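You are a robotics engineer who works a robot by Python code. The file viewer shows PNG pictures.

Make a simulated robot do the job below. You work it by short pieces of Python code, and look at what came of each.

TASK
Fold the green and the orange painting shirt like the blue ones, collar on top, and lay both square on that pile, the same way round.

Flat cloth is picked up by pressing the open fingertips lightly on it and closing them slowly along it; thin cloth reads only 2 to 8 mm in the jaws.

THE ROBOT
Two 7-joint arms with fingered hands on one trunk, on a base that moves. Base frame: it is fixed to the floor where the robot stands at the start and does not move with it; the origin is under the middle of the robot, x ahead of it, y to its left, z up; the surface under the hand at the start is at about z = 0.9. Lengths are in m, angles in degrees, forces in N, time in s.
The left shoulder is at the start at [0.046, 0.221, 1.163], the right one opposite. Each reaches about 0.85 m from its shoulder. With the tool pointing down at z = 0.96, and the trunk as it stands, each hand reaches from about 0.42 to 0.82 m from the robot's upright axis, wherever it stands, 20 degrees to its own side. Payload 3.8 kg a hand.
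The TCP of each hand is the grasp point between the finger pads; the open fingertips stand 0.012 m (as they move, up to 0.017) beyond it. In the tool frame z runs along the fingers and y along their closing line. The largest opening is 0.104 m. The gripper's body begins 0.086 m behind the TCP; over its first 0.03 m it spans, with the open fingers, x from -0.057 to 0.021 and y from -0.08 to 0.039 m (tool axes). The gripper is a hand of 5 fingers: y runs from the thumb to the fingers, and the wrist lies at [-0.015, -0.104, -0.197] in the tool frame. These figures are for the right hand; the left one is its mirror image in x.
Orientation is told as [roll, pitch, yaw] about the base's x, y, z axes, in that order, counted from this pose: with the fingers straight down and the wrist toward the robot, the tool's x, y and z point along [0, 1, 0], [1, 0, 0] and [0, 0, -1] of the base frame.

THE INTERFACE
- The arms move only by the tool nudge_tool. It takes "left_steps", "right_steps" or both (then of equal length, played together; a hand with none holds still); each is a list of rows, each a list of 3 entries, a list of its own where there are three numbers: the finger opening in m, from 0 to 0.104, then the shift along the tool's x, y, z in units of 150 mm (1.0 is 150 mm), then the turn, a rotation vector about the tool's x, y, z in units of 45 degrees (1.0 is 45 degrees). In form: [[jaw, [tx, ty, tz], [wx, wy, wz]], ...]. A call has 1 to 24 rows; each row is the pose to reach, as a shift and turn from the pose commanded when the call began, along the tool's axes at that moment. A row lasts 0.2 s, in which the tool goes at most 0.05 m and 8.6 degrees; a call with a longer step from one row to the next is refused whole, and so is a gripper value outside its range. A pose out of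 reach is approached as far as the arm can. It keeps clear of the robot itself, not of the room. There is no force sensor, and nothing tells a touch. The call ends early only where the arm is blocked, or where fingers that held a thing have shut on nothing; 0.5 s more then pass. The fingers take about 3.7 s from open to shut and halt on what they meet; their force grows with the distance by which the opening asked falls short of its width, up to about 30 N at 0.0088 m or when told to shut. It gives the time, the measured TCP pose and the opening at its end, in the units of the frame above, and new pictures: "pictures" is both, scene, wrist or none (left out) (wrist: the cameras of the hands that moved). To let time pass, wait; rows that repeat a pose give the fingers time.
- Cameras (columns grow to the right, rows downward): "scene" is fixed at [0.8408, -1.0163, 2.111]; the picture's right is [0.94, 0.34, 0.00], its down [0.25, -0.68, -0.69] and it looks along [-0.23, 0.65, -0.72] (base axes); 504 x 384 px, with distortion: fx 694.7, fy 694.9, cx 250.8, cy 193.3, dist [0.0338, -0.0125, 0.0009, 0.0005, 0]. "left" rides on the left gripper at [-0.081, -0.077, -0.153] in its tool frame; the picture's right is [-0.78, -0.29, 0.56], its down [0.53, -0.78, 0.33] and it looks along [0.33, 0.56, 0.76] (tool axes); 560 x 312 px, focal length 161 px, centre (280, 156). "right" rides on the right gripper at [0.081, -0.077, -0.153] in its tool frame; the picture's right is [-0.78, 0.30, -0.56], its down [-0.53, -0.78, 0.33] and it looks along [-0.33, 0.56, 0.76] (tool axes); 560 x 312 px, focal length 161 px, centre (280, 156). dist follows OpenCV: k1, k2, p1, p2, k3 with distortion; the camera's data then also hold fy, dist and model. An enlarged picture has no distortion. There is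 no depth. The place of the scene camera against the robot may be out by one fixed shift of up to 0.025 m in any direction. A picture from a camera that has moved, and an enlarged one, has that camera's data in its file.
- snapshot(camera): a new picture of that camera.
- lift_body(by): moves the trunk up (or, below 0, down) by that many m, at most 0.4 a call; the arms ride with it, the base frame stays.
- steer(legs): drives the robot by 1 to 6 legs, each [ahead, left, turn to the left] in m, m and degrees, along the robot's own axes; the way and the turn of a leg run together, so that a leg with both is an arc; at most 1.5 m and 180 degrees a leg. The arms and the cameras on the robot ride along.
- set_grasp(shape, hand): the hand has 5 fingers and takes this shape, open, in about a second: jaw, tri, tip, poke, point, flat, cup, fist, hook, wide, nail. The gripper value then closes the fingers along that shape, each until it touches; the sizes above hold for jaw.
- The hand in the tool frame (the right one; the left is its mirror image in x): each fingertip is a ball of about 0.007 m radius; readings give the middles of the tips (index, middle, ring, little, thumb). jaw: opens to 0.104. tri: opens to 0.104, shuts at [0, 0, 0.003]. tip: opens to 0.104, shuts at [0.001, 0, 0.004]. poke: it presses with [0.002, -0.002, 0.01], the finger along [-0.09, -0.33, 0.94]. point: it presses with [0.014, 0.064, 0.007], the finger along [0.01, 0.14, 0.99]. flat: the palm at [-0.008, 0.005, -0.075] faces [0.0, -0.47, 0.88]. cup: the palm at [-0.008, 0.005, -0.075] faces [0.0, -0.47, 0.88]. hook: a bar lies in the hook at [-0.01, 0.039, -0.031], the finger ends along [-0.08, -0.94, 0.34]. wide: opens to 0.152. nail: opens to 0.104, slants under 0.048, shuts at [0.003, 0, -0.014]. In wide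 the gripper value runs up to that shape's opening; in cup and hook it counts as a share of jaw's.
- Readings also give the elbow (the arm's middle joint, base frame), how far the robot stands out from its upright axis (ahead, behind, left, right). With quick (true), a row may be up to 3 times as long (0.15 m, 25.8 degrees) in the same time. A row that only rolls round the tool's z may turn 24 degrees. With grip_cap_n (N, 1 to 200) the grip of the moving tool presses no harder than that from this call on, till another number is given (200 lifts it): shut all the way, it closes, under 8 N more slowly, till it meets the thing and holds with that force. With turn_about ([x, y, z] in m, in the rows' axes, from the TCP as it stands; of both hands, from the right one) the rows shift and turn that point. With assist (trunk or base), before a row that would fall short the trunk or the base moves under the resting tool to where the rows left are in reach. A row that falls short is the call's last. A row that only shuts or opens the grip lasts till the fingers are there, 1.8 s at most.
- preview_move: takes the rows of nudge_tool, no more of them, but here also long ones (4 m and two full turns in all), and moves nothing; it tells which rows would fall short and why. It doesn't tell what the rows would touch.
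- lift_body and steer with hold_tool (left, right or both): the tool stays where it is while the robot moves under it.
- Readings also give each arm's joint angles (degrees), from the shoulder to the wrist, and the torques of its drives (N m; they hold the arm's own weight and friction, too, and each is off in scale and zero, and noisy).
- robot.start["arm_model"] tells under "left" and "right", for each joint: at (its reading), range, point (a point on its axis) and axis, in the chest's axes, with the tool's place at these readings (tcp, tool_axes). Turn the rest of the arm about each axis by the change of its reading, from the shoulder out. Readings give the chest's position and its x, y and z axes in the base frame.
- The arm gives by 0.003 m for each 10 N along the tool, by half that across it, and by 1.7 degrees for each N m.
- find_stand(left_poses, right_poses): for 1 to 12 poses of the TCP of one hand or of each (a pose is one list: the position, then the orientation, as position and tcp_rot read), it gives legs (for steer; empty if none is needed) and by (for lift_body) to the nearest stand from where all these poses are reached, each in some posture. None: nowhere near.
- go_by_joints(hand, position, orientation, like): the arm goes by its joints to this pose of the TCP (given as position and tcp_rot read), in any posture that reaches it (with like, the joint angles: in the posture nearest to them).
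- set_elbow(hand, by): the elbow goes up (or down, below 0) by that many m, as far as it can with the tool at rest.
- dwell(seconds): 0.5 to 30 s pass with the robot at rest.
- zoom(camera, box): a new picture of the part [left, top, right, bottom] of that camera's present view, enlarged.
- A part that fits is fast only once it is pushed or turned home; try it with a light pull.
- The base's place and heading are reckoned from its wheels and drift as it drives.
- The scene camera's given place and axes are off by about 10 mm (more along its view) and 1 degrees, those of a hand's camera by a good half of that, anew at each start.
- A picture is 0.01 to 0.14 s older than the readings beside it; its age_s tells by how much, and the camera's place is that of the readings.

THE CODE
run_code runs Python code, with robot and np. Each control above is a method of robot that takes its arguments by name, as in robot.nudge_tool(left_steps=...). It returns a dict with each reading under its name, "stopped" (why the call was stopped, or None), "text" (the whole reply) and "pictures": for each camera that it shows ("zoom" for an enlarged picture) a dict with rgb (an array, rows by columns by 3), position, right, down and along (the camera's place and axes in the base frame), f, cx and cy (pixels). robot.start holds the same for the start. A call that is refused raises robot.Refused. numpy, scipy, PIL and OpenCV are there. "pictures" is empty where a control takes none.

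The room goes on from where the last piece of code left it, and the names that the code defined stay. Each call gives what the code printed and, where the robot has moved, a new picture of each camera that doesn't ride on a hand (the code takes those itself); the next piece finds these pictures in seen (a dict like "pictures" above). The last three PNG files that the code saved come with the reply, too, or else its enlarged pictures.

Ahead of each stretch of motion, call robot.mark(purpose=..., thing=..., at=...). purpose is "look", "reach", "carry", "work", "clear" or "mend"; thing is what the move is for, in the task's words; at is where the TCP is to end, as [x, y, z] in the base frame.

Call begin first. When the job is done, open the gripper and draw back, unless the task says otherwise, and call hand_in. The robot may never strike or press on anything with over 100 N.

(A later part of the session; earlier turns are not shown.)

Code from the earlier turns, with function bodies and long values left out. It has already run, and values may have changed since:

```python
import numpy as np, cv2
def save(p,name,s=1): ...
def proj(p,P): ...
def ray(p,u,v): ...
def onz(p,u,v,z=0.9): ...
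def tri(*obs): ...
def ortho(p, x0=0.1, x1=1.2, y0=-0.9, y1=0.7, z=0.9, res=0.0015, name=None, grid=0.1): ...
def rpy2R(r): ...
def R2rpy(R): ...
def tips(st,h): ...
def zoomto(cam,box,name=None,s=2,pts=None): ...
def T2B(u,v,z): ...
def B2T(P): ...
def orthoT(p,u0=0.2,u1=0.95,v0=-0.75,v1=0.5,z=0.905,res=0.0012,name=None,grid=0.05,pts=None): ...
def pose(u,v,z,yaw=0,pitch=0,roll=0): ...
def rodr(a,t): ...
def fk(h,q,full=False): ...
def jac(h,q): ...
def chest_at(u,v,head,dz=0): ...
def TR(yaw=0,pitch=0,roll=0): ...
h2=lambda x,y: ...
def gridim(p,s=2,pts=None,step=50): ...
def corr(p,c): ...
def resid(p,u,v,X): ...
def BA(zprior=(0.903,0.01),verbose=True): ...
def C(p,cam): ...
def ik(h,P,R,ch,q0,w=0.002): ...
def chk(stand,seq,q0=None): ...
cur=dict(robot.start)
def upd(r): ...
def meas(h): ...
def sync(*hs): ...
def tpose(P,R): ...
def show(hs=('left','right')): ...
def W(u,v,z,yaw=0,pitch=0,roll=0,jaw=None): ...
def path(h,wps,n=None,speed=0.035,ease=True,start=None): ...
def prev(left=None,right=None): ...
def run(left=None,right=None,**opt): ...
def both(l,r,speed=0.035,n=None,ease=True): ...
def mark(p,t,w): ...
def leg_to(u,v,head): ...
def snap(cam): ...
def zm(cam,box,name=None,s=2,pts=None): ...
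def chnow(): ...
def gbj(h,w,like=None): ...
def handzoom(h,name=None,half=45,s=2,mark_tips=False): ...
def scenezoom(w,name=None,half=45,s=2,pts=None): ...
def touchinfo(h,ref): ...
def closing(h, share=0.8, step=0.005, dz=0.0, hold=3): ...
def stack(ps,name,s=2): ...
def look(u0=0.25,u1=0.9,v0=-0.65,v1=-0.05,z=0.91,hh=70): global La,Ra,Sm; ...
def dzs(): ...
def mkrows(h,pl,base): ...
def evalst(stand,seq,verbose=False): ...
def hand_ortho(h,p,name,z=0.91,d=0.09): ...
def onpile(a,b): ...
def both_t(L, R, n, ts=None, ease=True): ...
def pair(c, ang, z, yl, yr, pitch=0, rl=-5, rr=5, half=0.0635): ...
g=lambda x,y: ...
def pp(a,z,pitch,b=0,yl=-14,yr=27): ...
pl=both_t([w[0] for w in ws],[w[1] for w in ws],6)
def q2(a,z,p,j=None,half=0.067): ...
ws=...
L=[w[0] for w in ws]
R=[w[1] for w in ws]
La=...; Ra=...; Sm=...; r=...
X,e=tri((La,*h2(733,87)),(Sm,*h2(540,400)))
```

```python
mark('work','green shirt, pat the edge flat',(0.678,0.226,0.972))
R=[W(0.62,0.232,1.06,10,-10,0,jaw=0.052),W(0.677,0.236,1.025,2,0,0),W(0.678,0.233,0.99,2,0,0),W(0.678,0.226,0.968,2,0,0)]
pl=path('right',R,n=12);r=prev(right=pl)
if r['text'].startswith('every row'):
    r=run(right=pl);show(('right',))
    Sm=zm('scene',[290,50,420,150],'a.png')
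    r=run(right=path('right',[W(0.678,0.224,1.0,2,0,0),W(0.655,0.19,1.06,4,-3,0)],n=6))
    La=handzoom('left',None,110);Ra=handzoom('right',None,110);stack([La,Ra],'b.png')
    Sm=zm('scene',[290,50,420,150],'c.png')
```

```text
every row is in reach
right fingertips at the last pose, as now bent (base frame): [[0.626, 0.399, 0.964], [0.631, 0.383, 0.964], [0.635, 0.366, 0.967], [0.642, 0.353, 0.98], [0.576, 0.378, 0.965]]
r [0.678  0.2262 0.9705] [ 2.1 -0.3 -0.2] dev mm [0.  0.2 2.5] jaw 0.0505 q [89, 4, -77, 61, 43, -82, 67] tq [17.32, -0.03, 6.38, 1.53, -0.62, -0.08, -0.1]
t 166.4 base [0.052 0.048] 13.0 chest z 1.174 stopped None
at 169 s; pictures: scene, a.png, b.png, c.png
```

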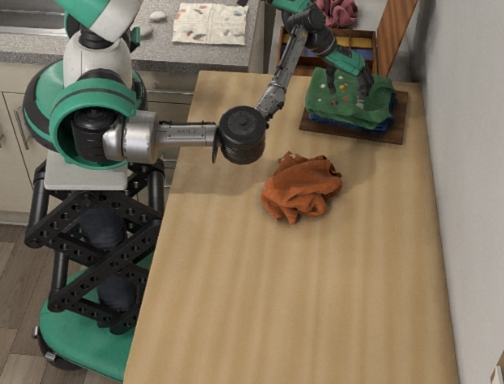

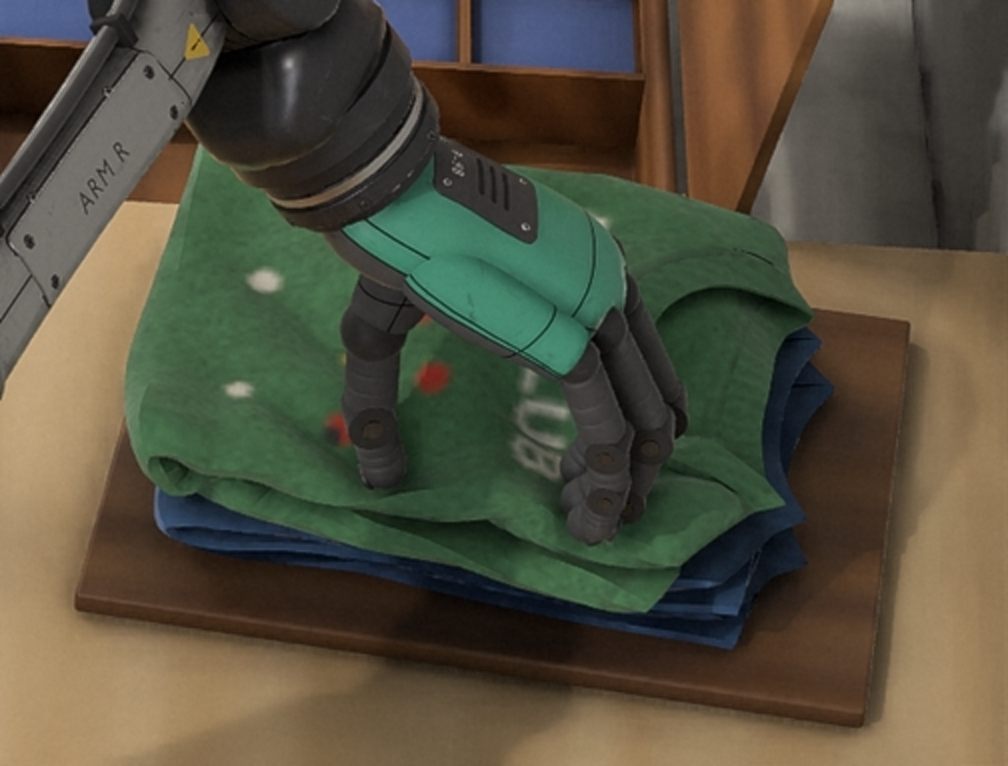

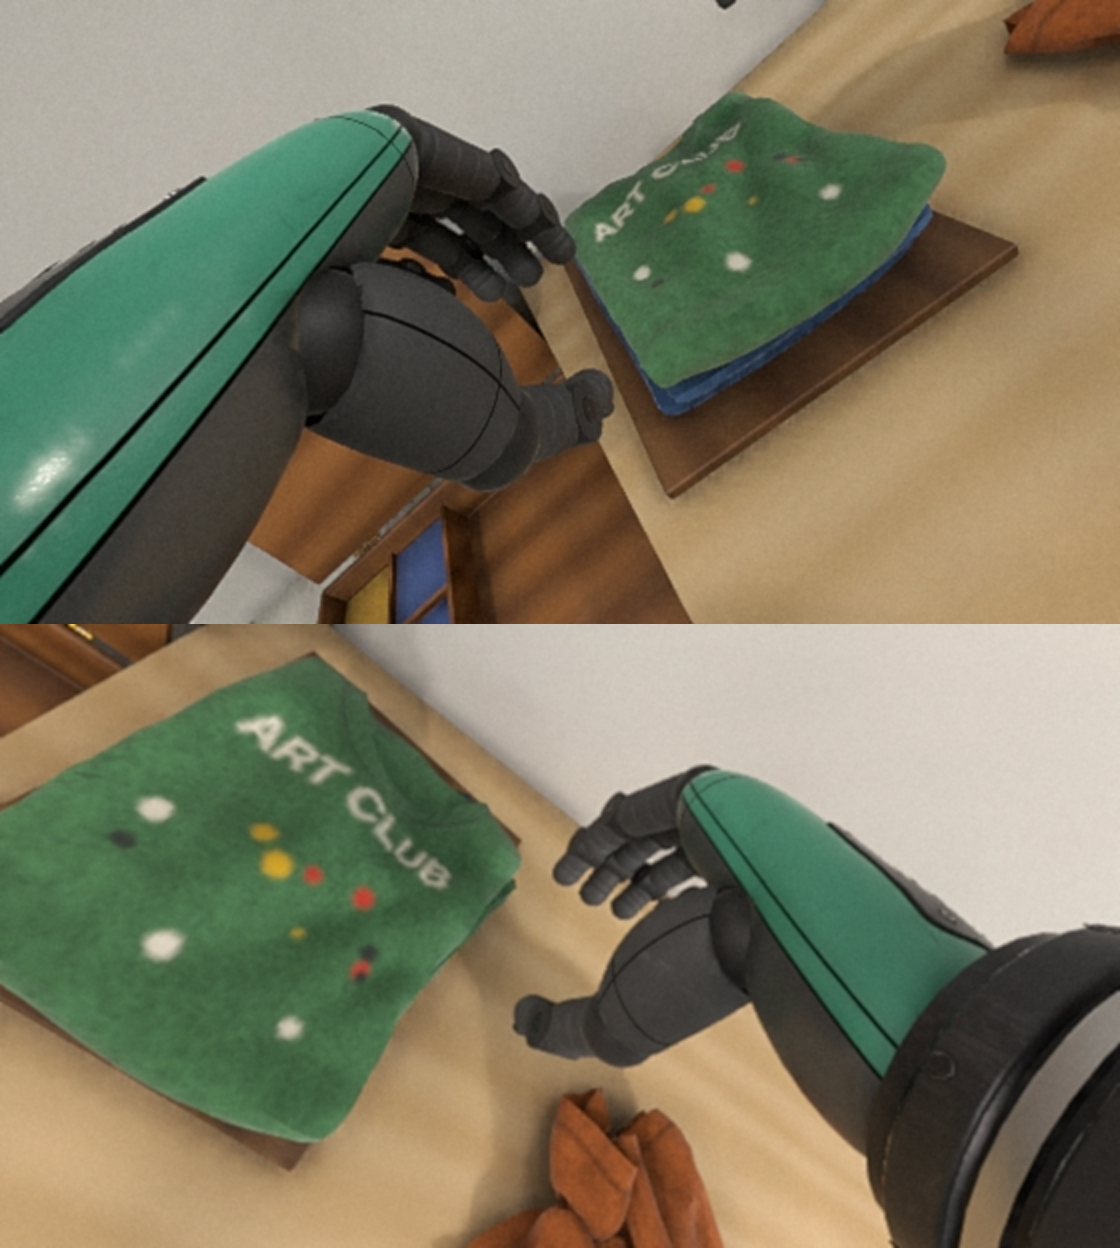

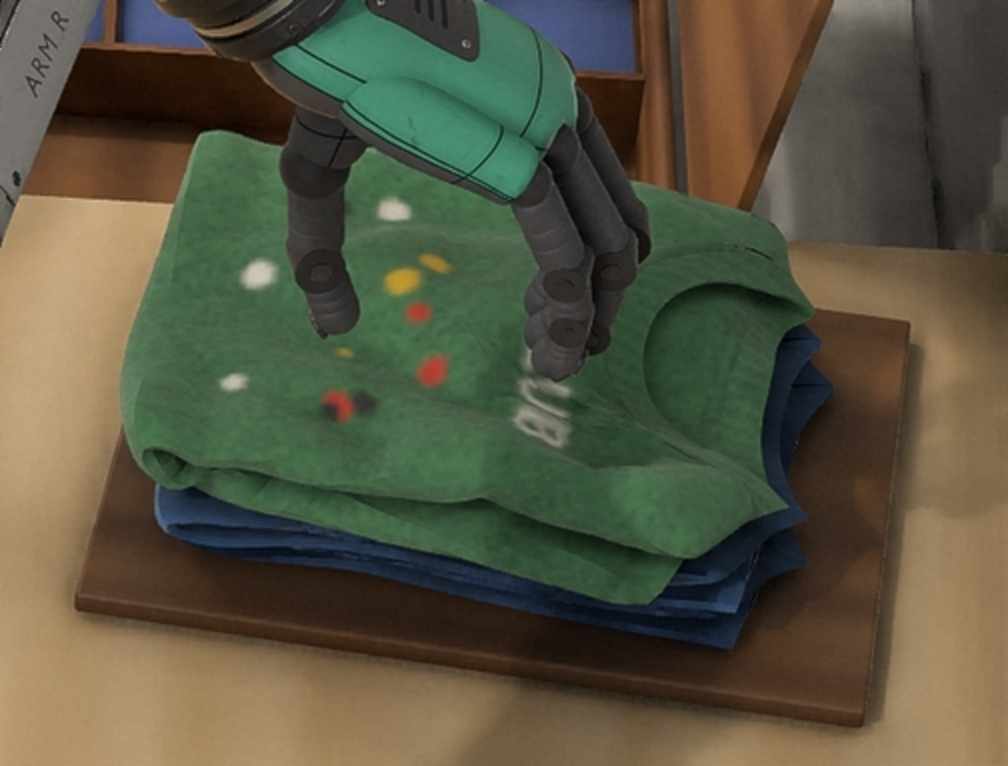

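```python
Rm=snap('right');orthoT(Rm,u0=0.5,u1=0.86,v0=0.14,v1=0.46,z=0.97,res=0.0006,name='a.png')
Oa=zm('right',[220,215,390,312],'b.png')
Os=zm('scene',[255,145,350,230],'c.png')
```

```text
at 169 s; pictures: a.png, b.png, c.png
```

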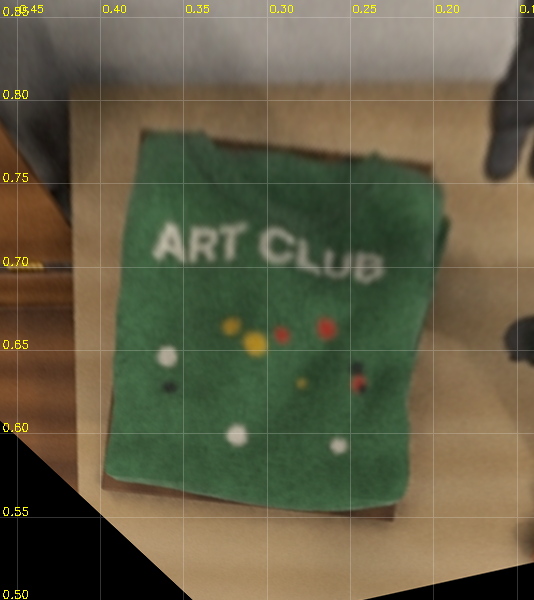

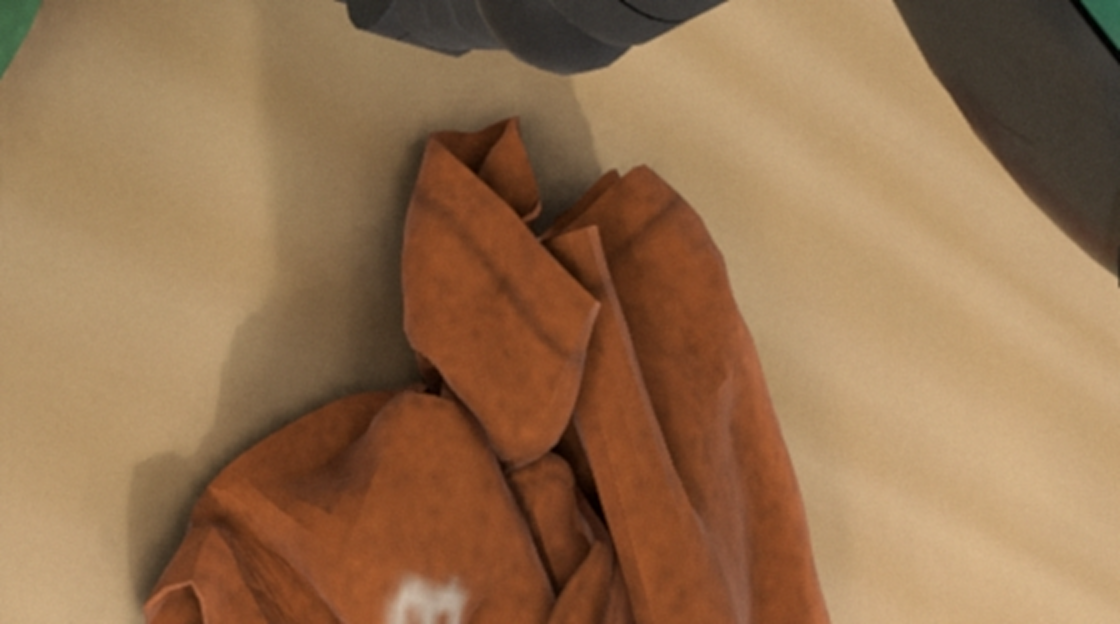

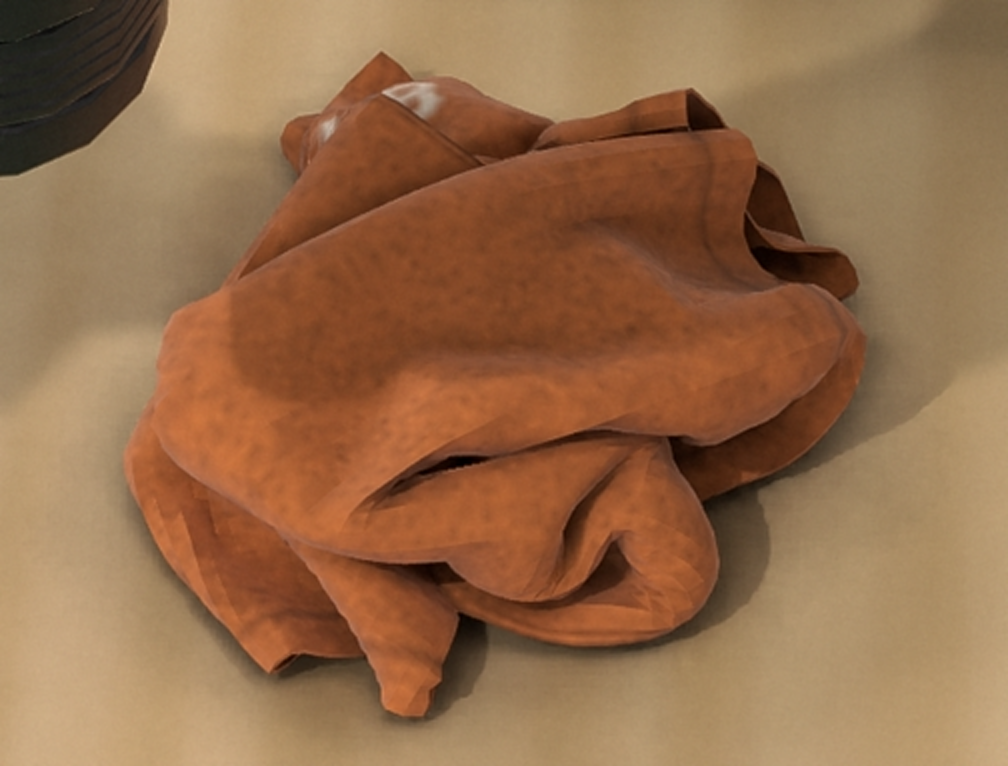

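```python
mark('reach','orange shirt, hem corner',(0.60,0.08,1.06))
r=upd(robot.steer(legs=[leg_to(0.02,-0.14,0)]));sync();show()
def zoomat(cam,w,half,name=None,s=2,pts=None):
    if cam=='scene': return scenezoom(w,name,half,s,pts)
    p=snap(cam);c=proj(p,T2B(*w[:3]));c=np.clip(c,[half*1.8,half],[560-half*1.8,312-half])
    return zm(cam,[c[0]-half*1.79,c[1]-half,c[0]+half*1.79,c[1]+half],name,s,pts)
La=snap('left');Ra=snap('right');stack([La,Ra],'a.png')
Ol=zoomat('left',(0.57,0.0,0.94),75,'b.png');Or=zoomat('right',(0.57,0.0,0.94),75,'c.png')
```

```text
l [0.5807 0.0867 1.0616] [-33.4 -27.   -2. ] dev mm [0. 0. 0.] jaw 0.0384 q [96, 79, -86, 112, 94, -29, -1] tq [9.13, 1.32, 10.88, -1.26, -0.25, 0.94, 0.09]
r [ 0.6376 -0.1376  1.0608] [-9.5 -3.   0.1] dev mm [0. 0. 0.] jaw 0.0517 q [95, 13, -73, 78, 47, -91, 67] tq [17.81, 0.5, 8.18, 1.5, -0.77, 0.3, 0.01]
t 171.2 base [ 0.019 -0.141] -0.5 chest z 1.1736 stopped None
at 171 s; pictures: scene, a.png, b.png, c.png
```

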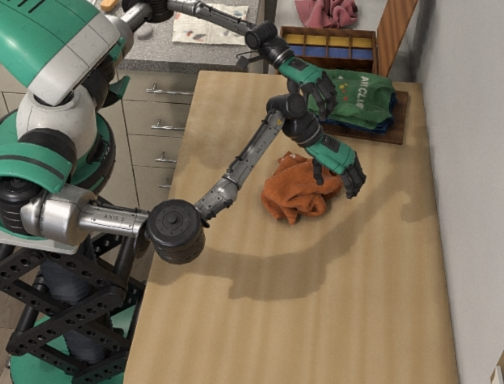

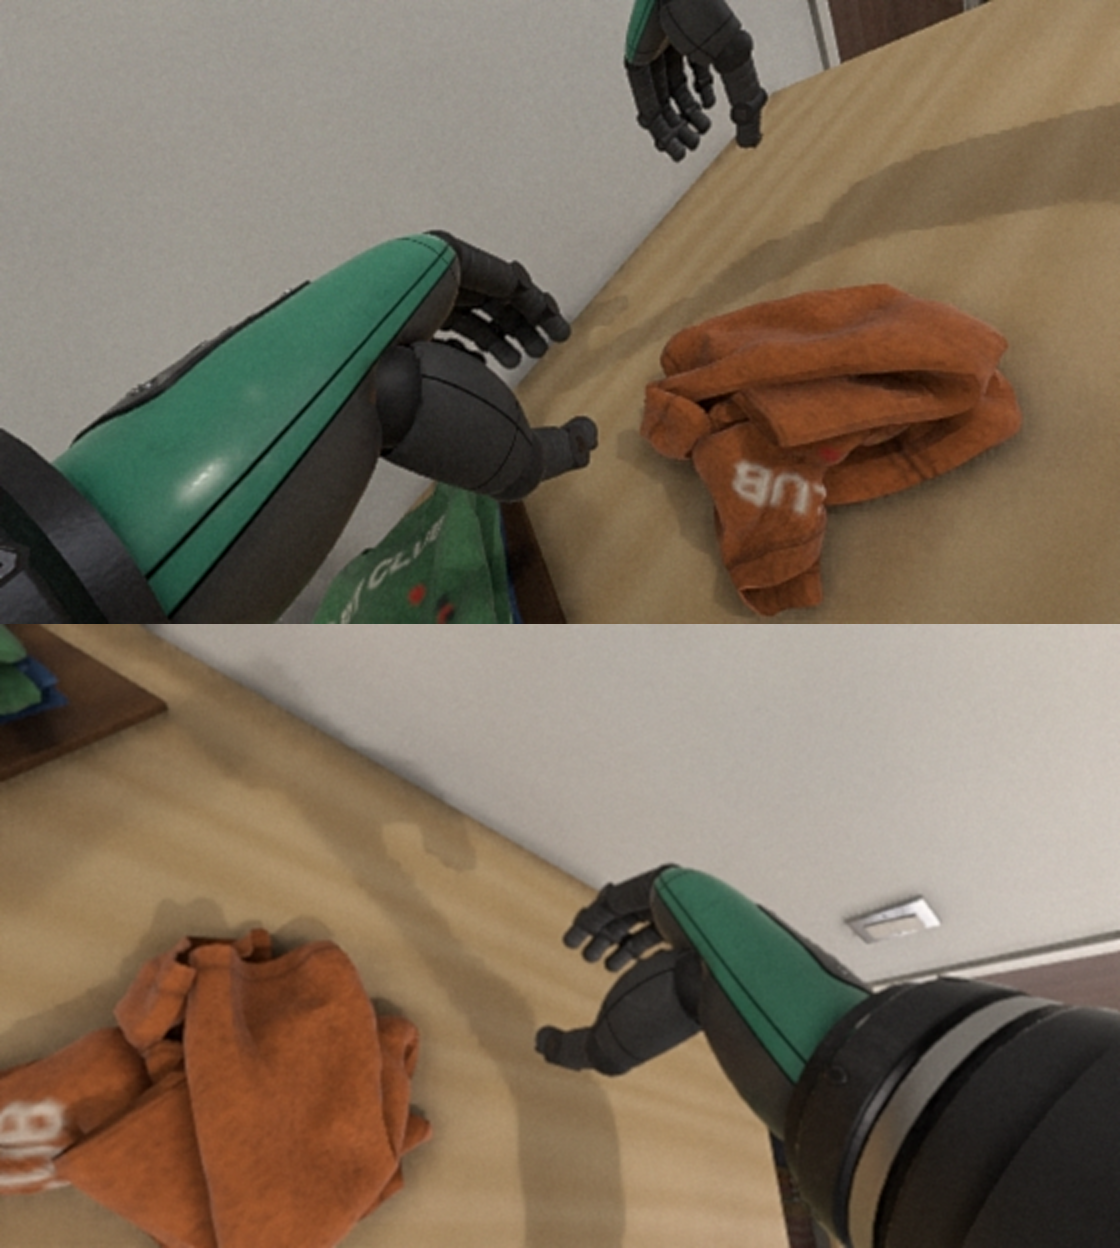

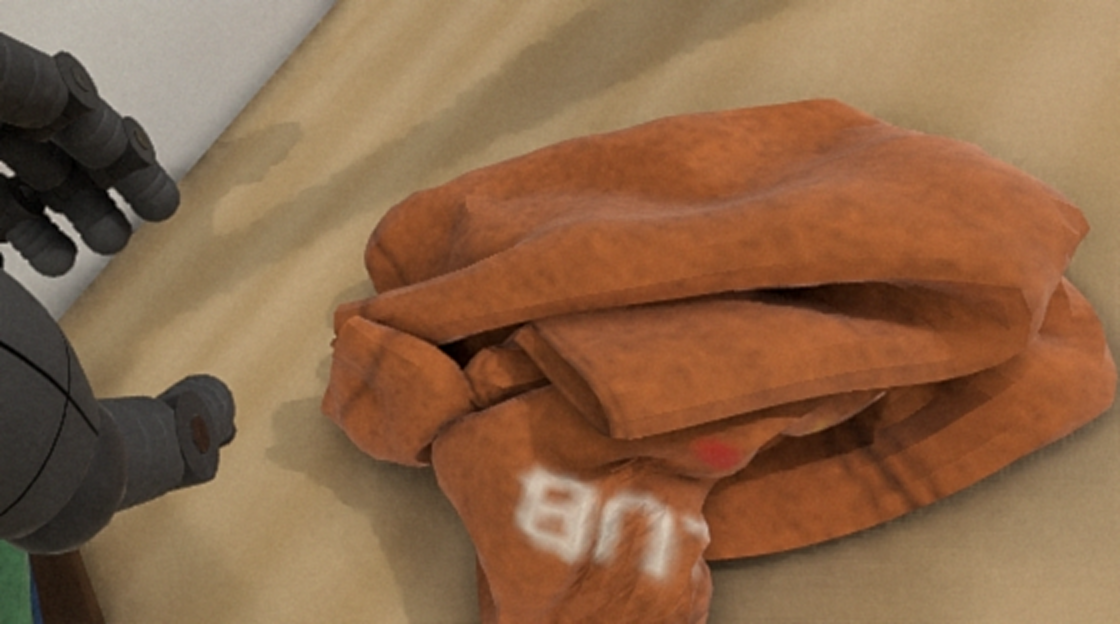

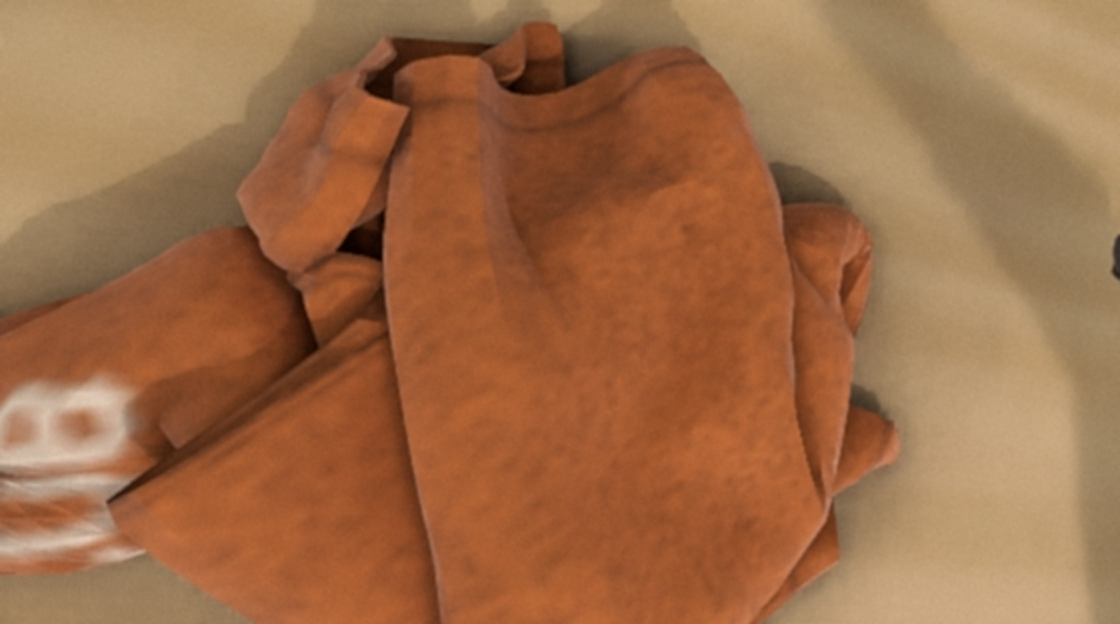

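```python
Os=zm('scene',[255,145,350,230])
for nm,obs in {'corner':[(Ol,*h2(620,437)),(Or,*h2(108,500)),(Os,*h2(383,92))],'corner LR':[(Ol,*h2(620,437)),(Or,*h2(108,500))],'hem in':[(Ol,*h2(530,325)),(Or,*h2(358,320))],'B':[(Ol,*h2(553,512)),(Or,*h2(62,425)),(Os,*h2(412,97))],'top peak':[(Ol,*h2(828,100)),(Or,*h2(828,505)),(Os,*h2(335,545))],'cuff':[(Ol,*h2(352,318)),(Or,*h2(408,108))]}.items():
    X,e=tri(*obs);print(nm,B2T(X).round(3),e)
Ol2=zm('left',[345,170,465,250],'a.png')
orthoT(Or,u0=0.44,u1=0.7,v0=-0.14,v1=0.14,z=0.945,res=0.0004,name='b.png',grid=0.02)
orthoT(Ol,u0=0.44,u1=0.7,v0=-0.14,v1=0.14,z=0.945,res=0.0004,name='c.png',grid=0.02)
```

```text
corner [0.529 0.038 0.967] [0.0026, 0.0026, 0.0051]
corner LR [0.526 0.038 0.967] [0.0001, 0.0001]
hem in [0.561 0.02  0.969] [0.0017, 0.0017]
B [0.538 0.058 0.948] [0.0005, 0.0029, 0.003]
top peak [ 0.534 -0.102  0.942] [0.0037, 0.0021, 0.0031]
cuff [0.612 0.041 0.968] [0.0026, 0.0026]
at 171 s; pictures: a.png, b.png, c.png
```

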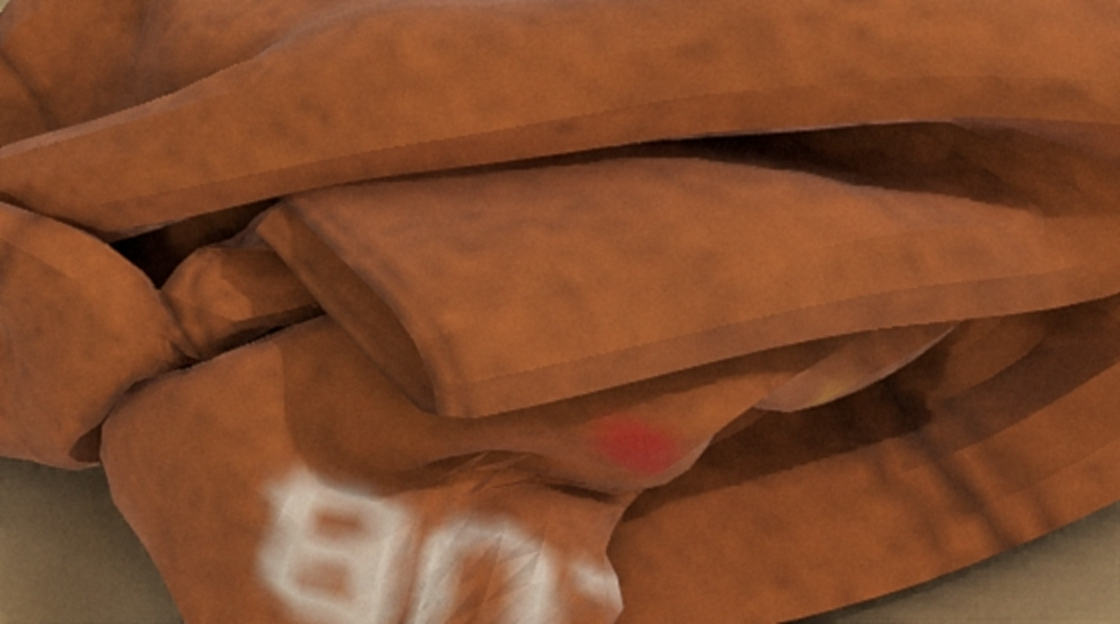

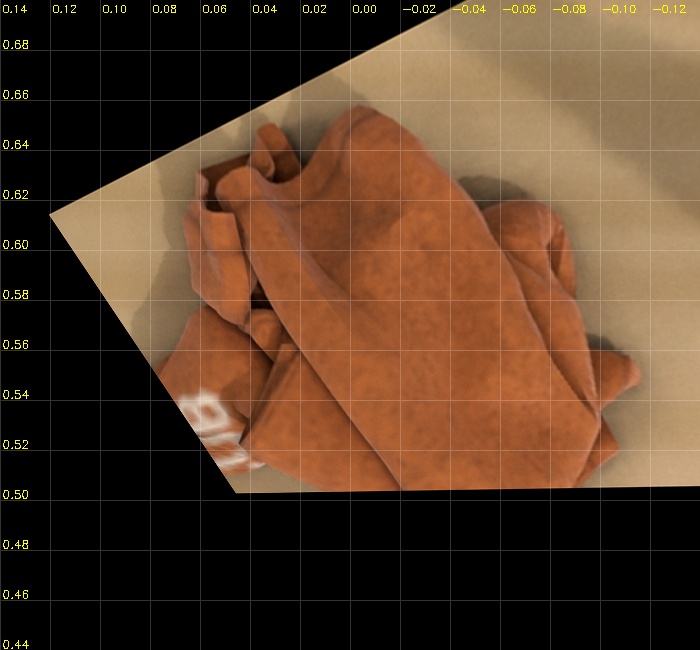

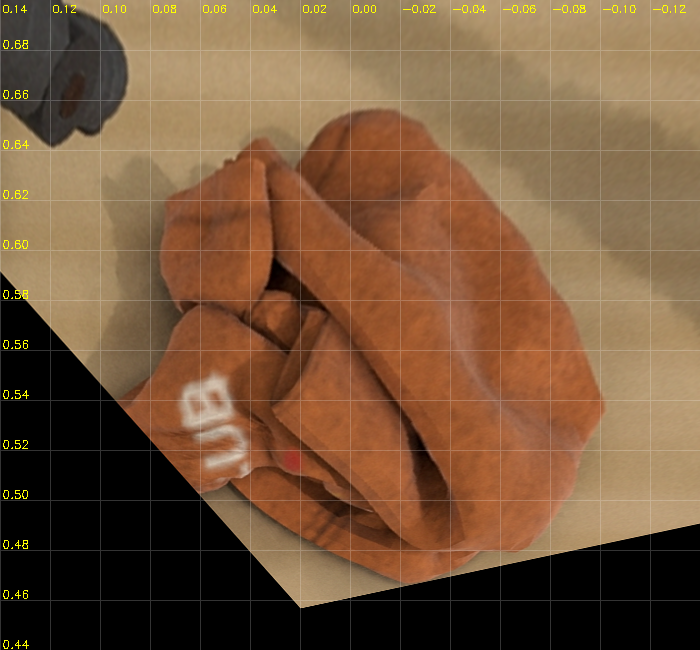

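```python
mark('reach','orange shirt, hem corner',(0.534,0.02,0.966))
L=[W(0.525,0.085,1.01,-55,-43,0,jaw=0.026),W(0.514,0.062,0.973,-65,-50,0,jaw=0.025),W(0.534,0.02,0.966,-65,-50,0)]
R=[W(0.61,-0.21,1.08,5,-10,0),W(0.595,-0.25,1.09,15,-15,0),W(0.58,-0.29,1.10,25,-20,0)]
pl=both_t(L,R,13);r=prev(**pl)
if r['text'].startswith('every row'):
    r=run(**pl);show();print(B2T(np.array(cur['left_elbow'])))
    La=handzoom('left','a.png',45);Or=zoomat('right',(0.535,0.02,0.96),45,'b.png');Os=scenezoom((0.535,0.02,0.96),'c.png',40)
```

```text
every row is in reach
left fingertips at the last pose, as now bent (base frame): [[0.521, 0.132, 0.983], [0.534, 0.142, 0.983], [0.546, 0.155, 0.986], [0.553, 0.171, 0.996], [0.503, 0.163, 0.942]]
right fingertips at the last pose, as now bent (base frame): [[0.655, -0.113, 1.107], [0.666, -0.126, 1.107], [0.675, -0.14, 1.11], [0.683, -0.153, 1.123], [0.61, -0.157, 1.086]]
l [0.5338 0.0206 0.9655] [-64.9 -50.    0.1] dev mm [-0.2  0.6 -0.5] jaw 0.0232 q [22, 56, -20, 100, 139, -45, -82] tq [8.52, 9.57, 9.54, 3.3, 0.64, 0.14, 0.08]
r [ 0.5807 -0.2887  1.1003] [ 25.1 -19.8  -0.1] dev mm [0.7 1.3 0.3] jaw 0.0517 q [84, 60, -62, 115, 64, -58, 31] tq [13.58, 1.0, 8.92, 0.05, -0.46, 0.71, 0.01]
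t 174.9 base [ 0.019 -0.14 ] -0.5 chest z 1.1735 stopped None
[0.13833007 0.31798245 1.009     ]
at 176 s; pictures: scene, a.png, b.png, c.png
```

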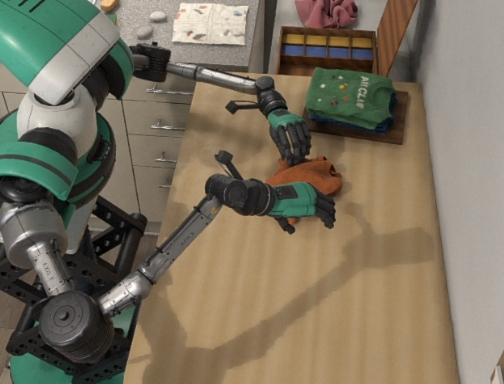

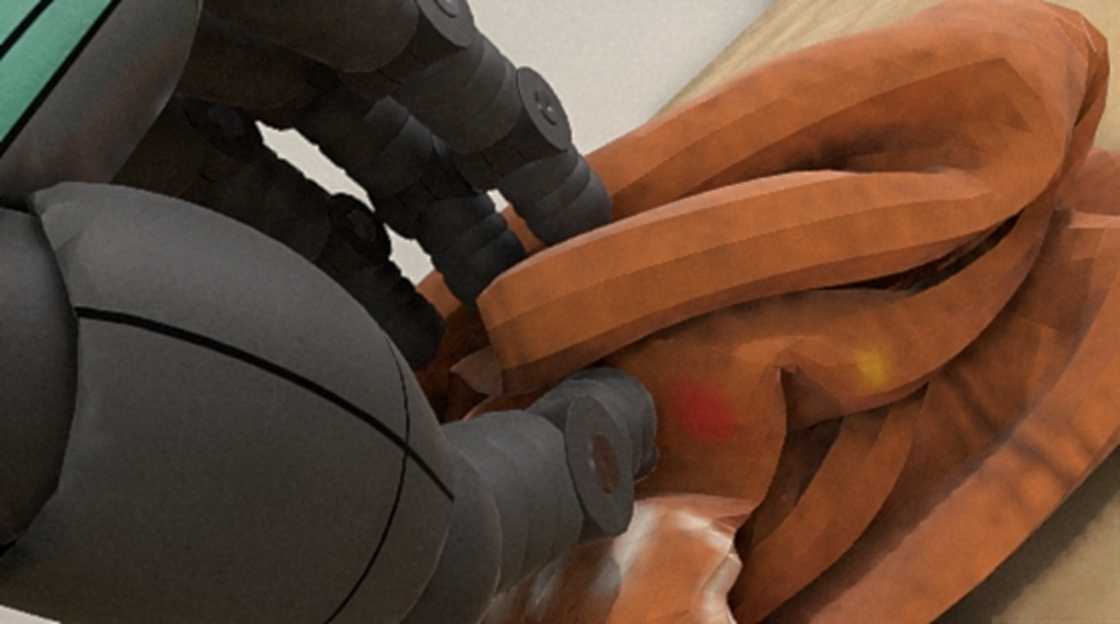

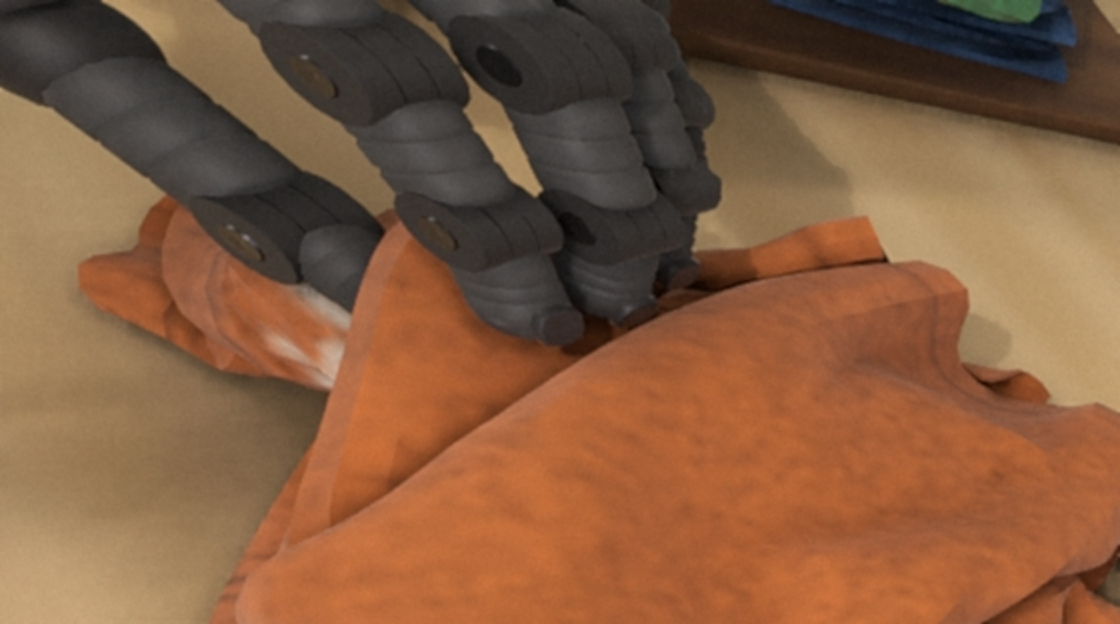

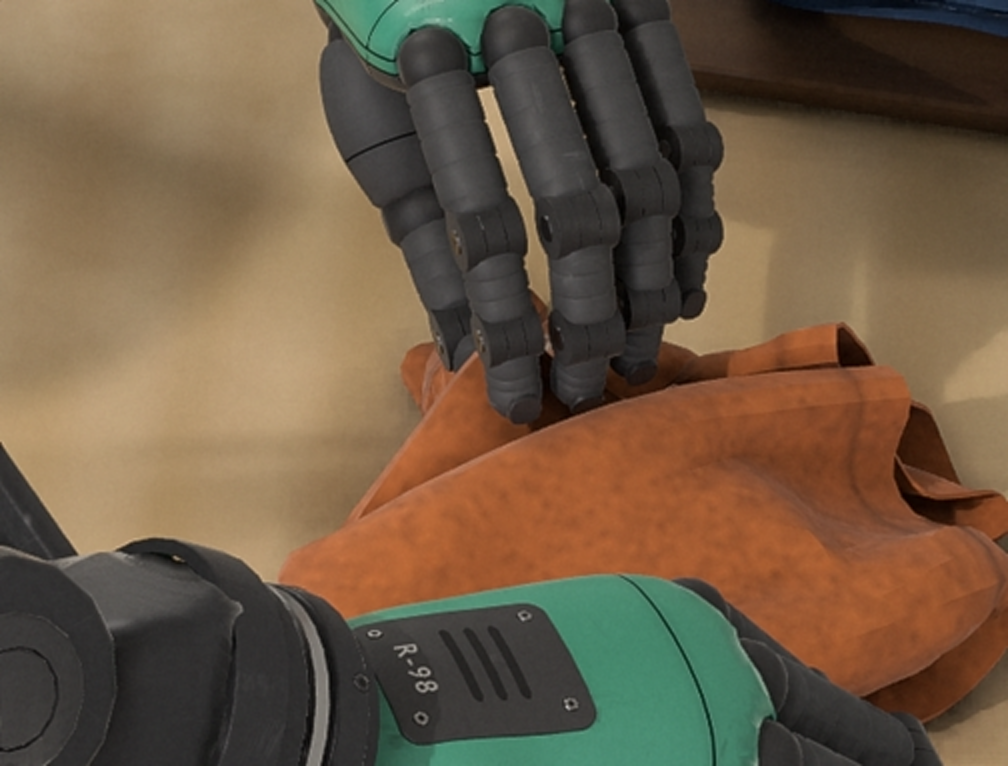

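```python
r=run(left=closing('left',share=0.0,step=0.005,hold=3),grip_cap_n=12);show(('left',));print(cur['left_fingertips'])
mark('work','orange shirt, shake out by its hem corner',(0.55,-0.12,1.45))
L=[W(0.53,0.025,1.0,-63,-48,0),W(0.53,0.0,1.09,-58,-45,0)]
r=run(left=path('left',L,n=6));show(('left',))
La=handzoom('left','a.png',80);Or=zoomat('right',(0.535,0.0,1.02),70,'b.png');Os=scenezoom((0.535,0.0,1.02),'c.png',65)
```

```text
l [0.5339 0.0214 0.9656] [-64.9 -50.    0.1] dev mm [-0.1  1.4 -0.4] jaw 0.0076 q [22, 56, -20, 100, 139, -45, -82] tq [9.07, 8.51, 9.31, 2.85, 0.59, -0.03, 0.01]
t 178.2 base [ 0.019 -0.14 ] -0.5 chest z 1.1735 stopped None
[[-0.0063, 0.0098, 0.0032], [0.0117, 0.0089, 0.0031], [0.0287, 0.0052, -0.0001], [0.0432, 0.0075, -0.0114], [-0.0002, -0.0059, 0.0005]]
l [5.3000e-01 6.0000e-04 1.0892e+00] [-58.  -45.2   0. ] dev mm [ 0.   0.6 -0.8] jaw 0.0076 q [40, 70, -28, 116, 127, -30, -48] tq [8.3, 8.59, 10.64, 0.83, 0.36, 0.82, 0.0]
t 179.8 base [ 0.019 -0.14 ] -0.5 chest z 1.1729 stopped None
at 181 s; pictures: scene, a.png, b.png, c.png
```

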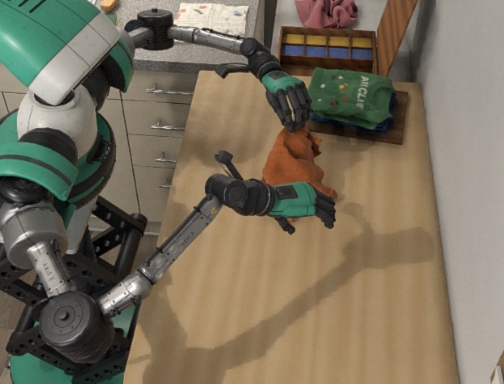

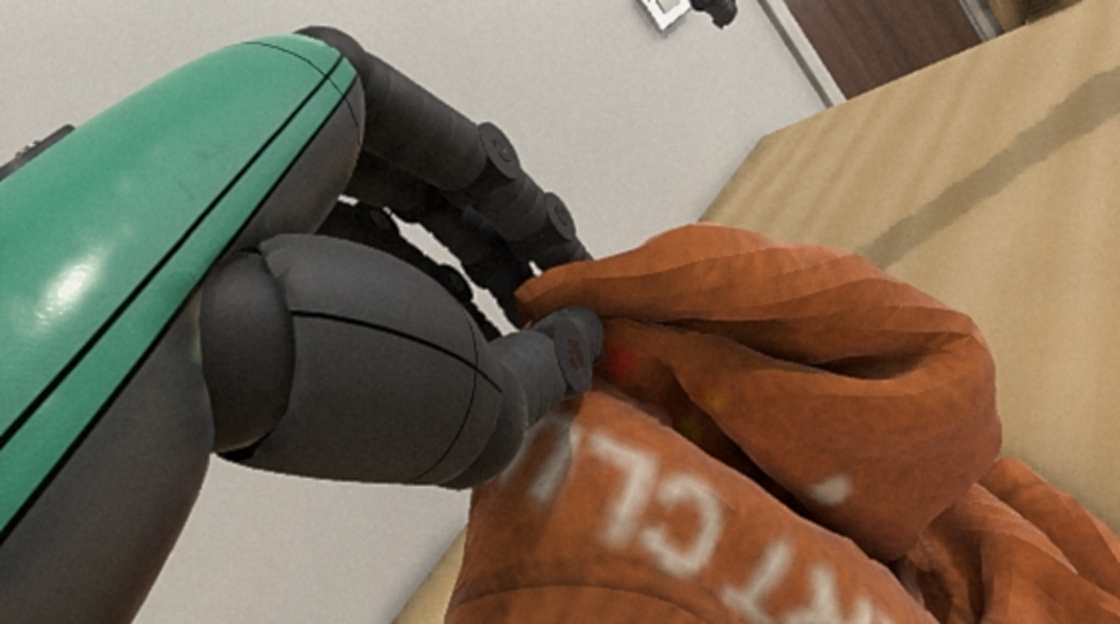

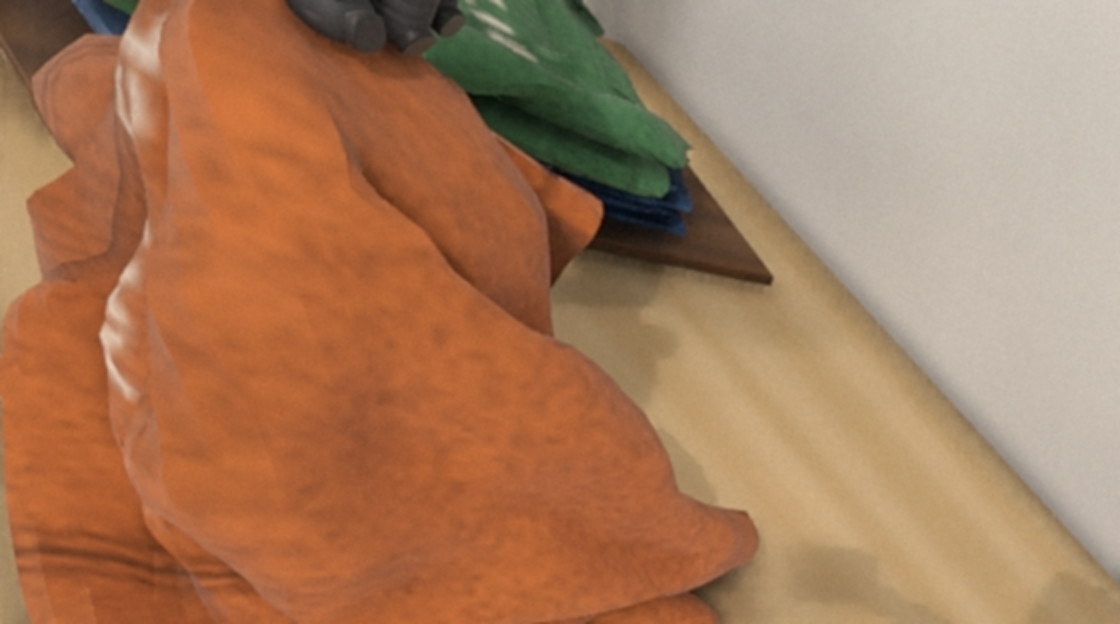

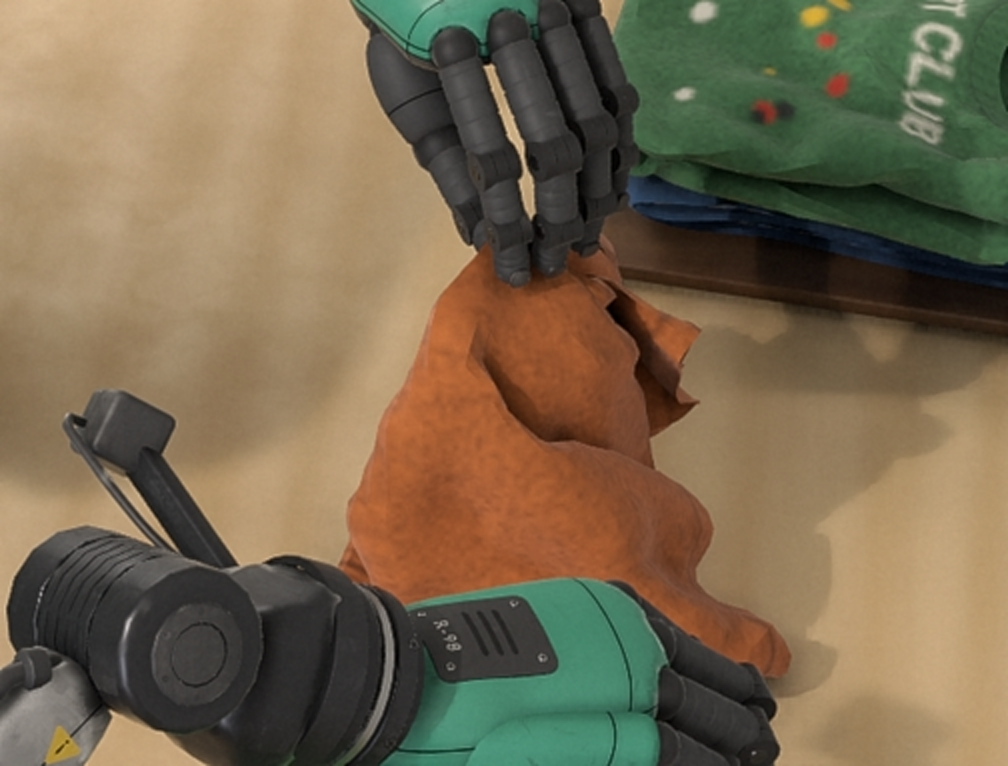

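```python
pl=both_t([W(0.54,-0.04,1.14,-55,-45,0),W(0.55,-0.075,1.2,-52,-45,0)],[W(0.565,-0.33,1.07,35,-30,0),W(0.55,-0.36,1.04,45,-40,0)],7);r=prev(**pl)
r=run(**pl)
r=upd(robot.lift_body(by=0.15));sync();show();print(cur['chest position'],cur['chest axes'])
La=snap('left');Ra=snap('right');stack([La,Ra],'a.png')
Or=zoomat('right',(0.55,-0.07,1.17),95,'b.png');Os=scenezoom((0.55,-0.07,1.17),'c.png',95)
```

```text
every row is in reach
left fingertips at the last pose, as now bent (base frame): [[0.555, 0.053, 1.204], [0.565, 0.067, 1.203], [0.572, 0.083, 1.203], [0.575, 0.099, 1.213], [0.548, 0.065, 1.194]]
right fingertips at the last pose, as now bent (base frame): [[0.631, -0.186, 1.058], [0.645, -0.195, 1.058], [0.659, -0.205, 1.06], [0.668, -0.219, 1.072], [0.609, -0.234, 1.016]]
l [ 0.5514 -0.0737  1.3474] [-52.2 -45.2   0.3] dev mm [0. 0. 0.] jaw 0.0076 q [55, 46, -31, 110, 82, -45, -6] tq [12.61, 3.58, 9.64, 0.91, -0.09, 1.14, 0.09]
r [ 0.5508 -0.3589  1.1885] [ 44.9 -39.8   0.2] dev mm [0. 0. 0.] jaw 0.0517 q [24, 64, -18, 107, 108, -34, -40] tq [10.85, 8.44, 8.51, 3.35, 0.34, 0.7, -0.02]
t 185.7 base [ 0.019 -0.14 ] -0.5 chest z 1.3259 stopped None
[0.0277, -0.1355, 1.3259] [[0.9714, 0.2371, -0.0114], [-0.2371, 0.9715, 0.0], [0.011, 0.0027, 0.9999]]
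at 187 s; pictures: scene, a.png, b.png, c.png
```

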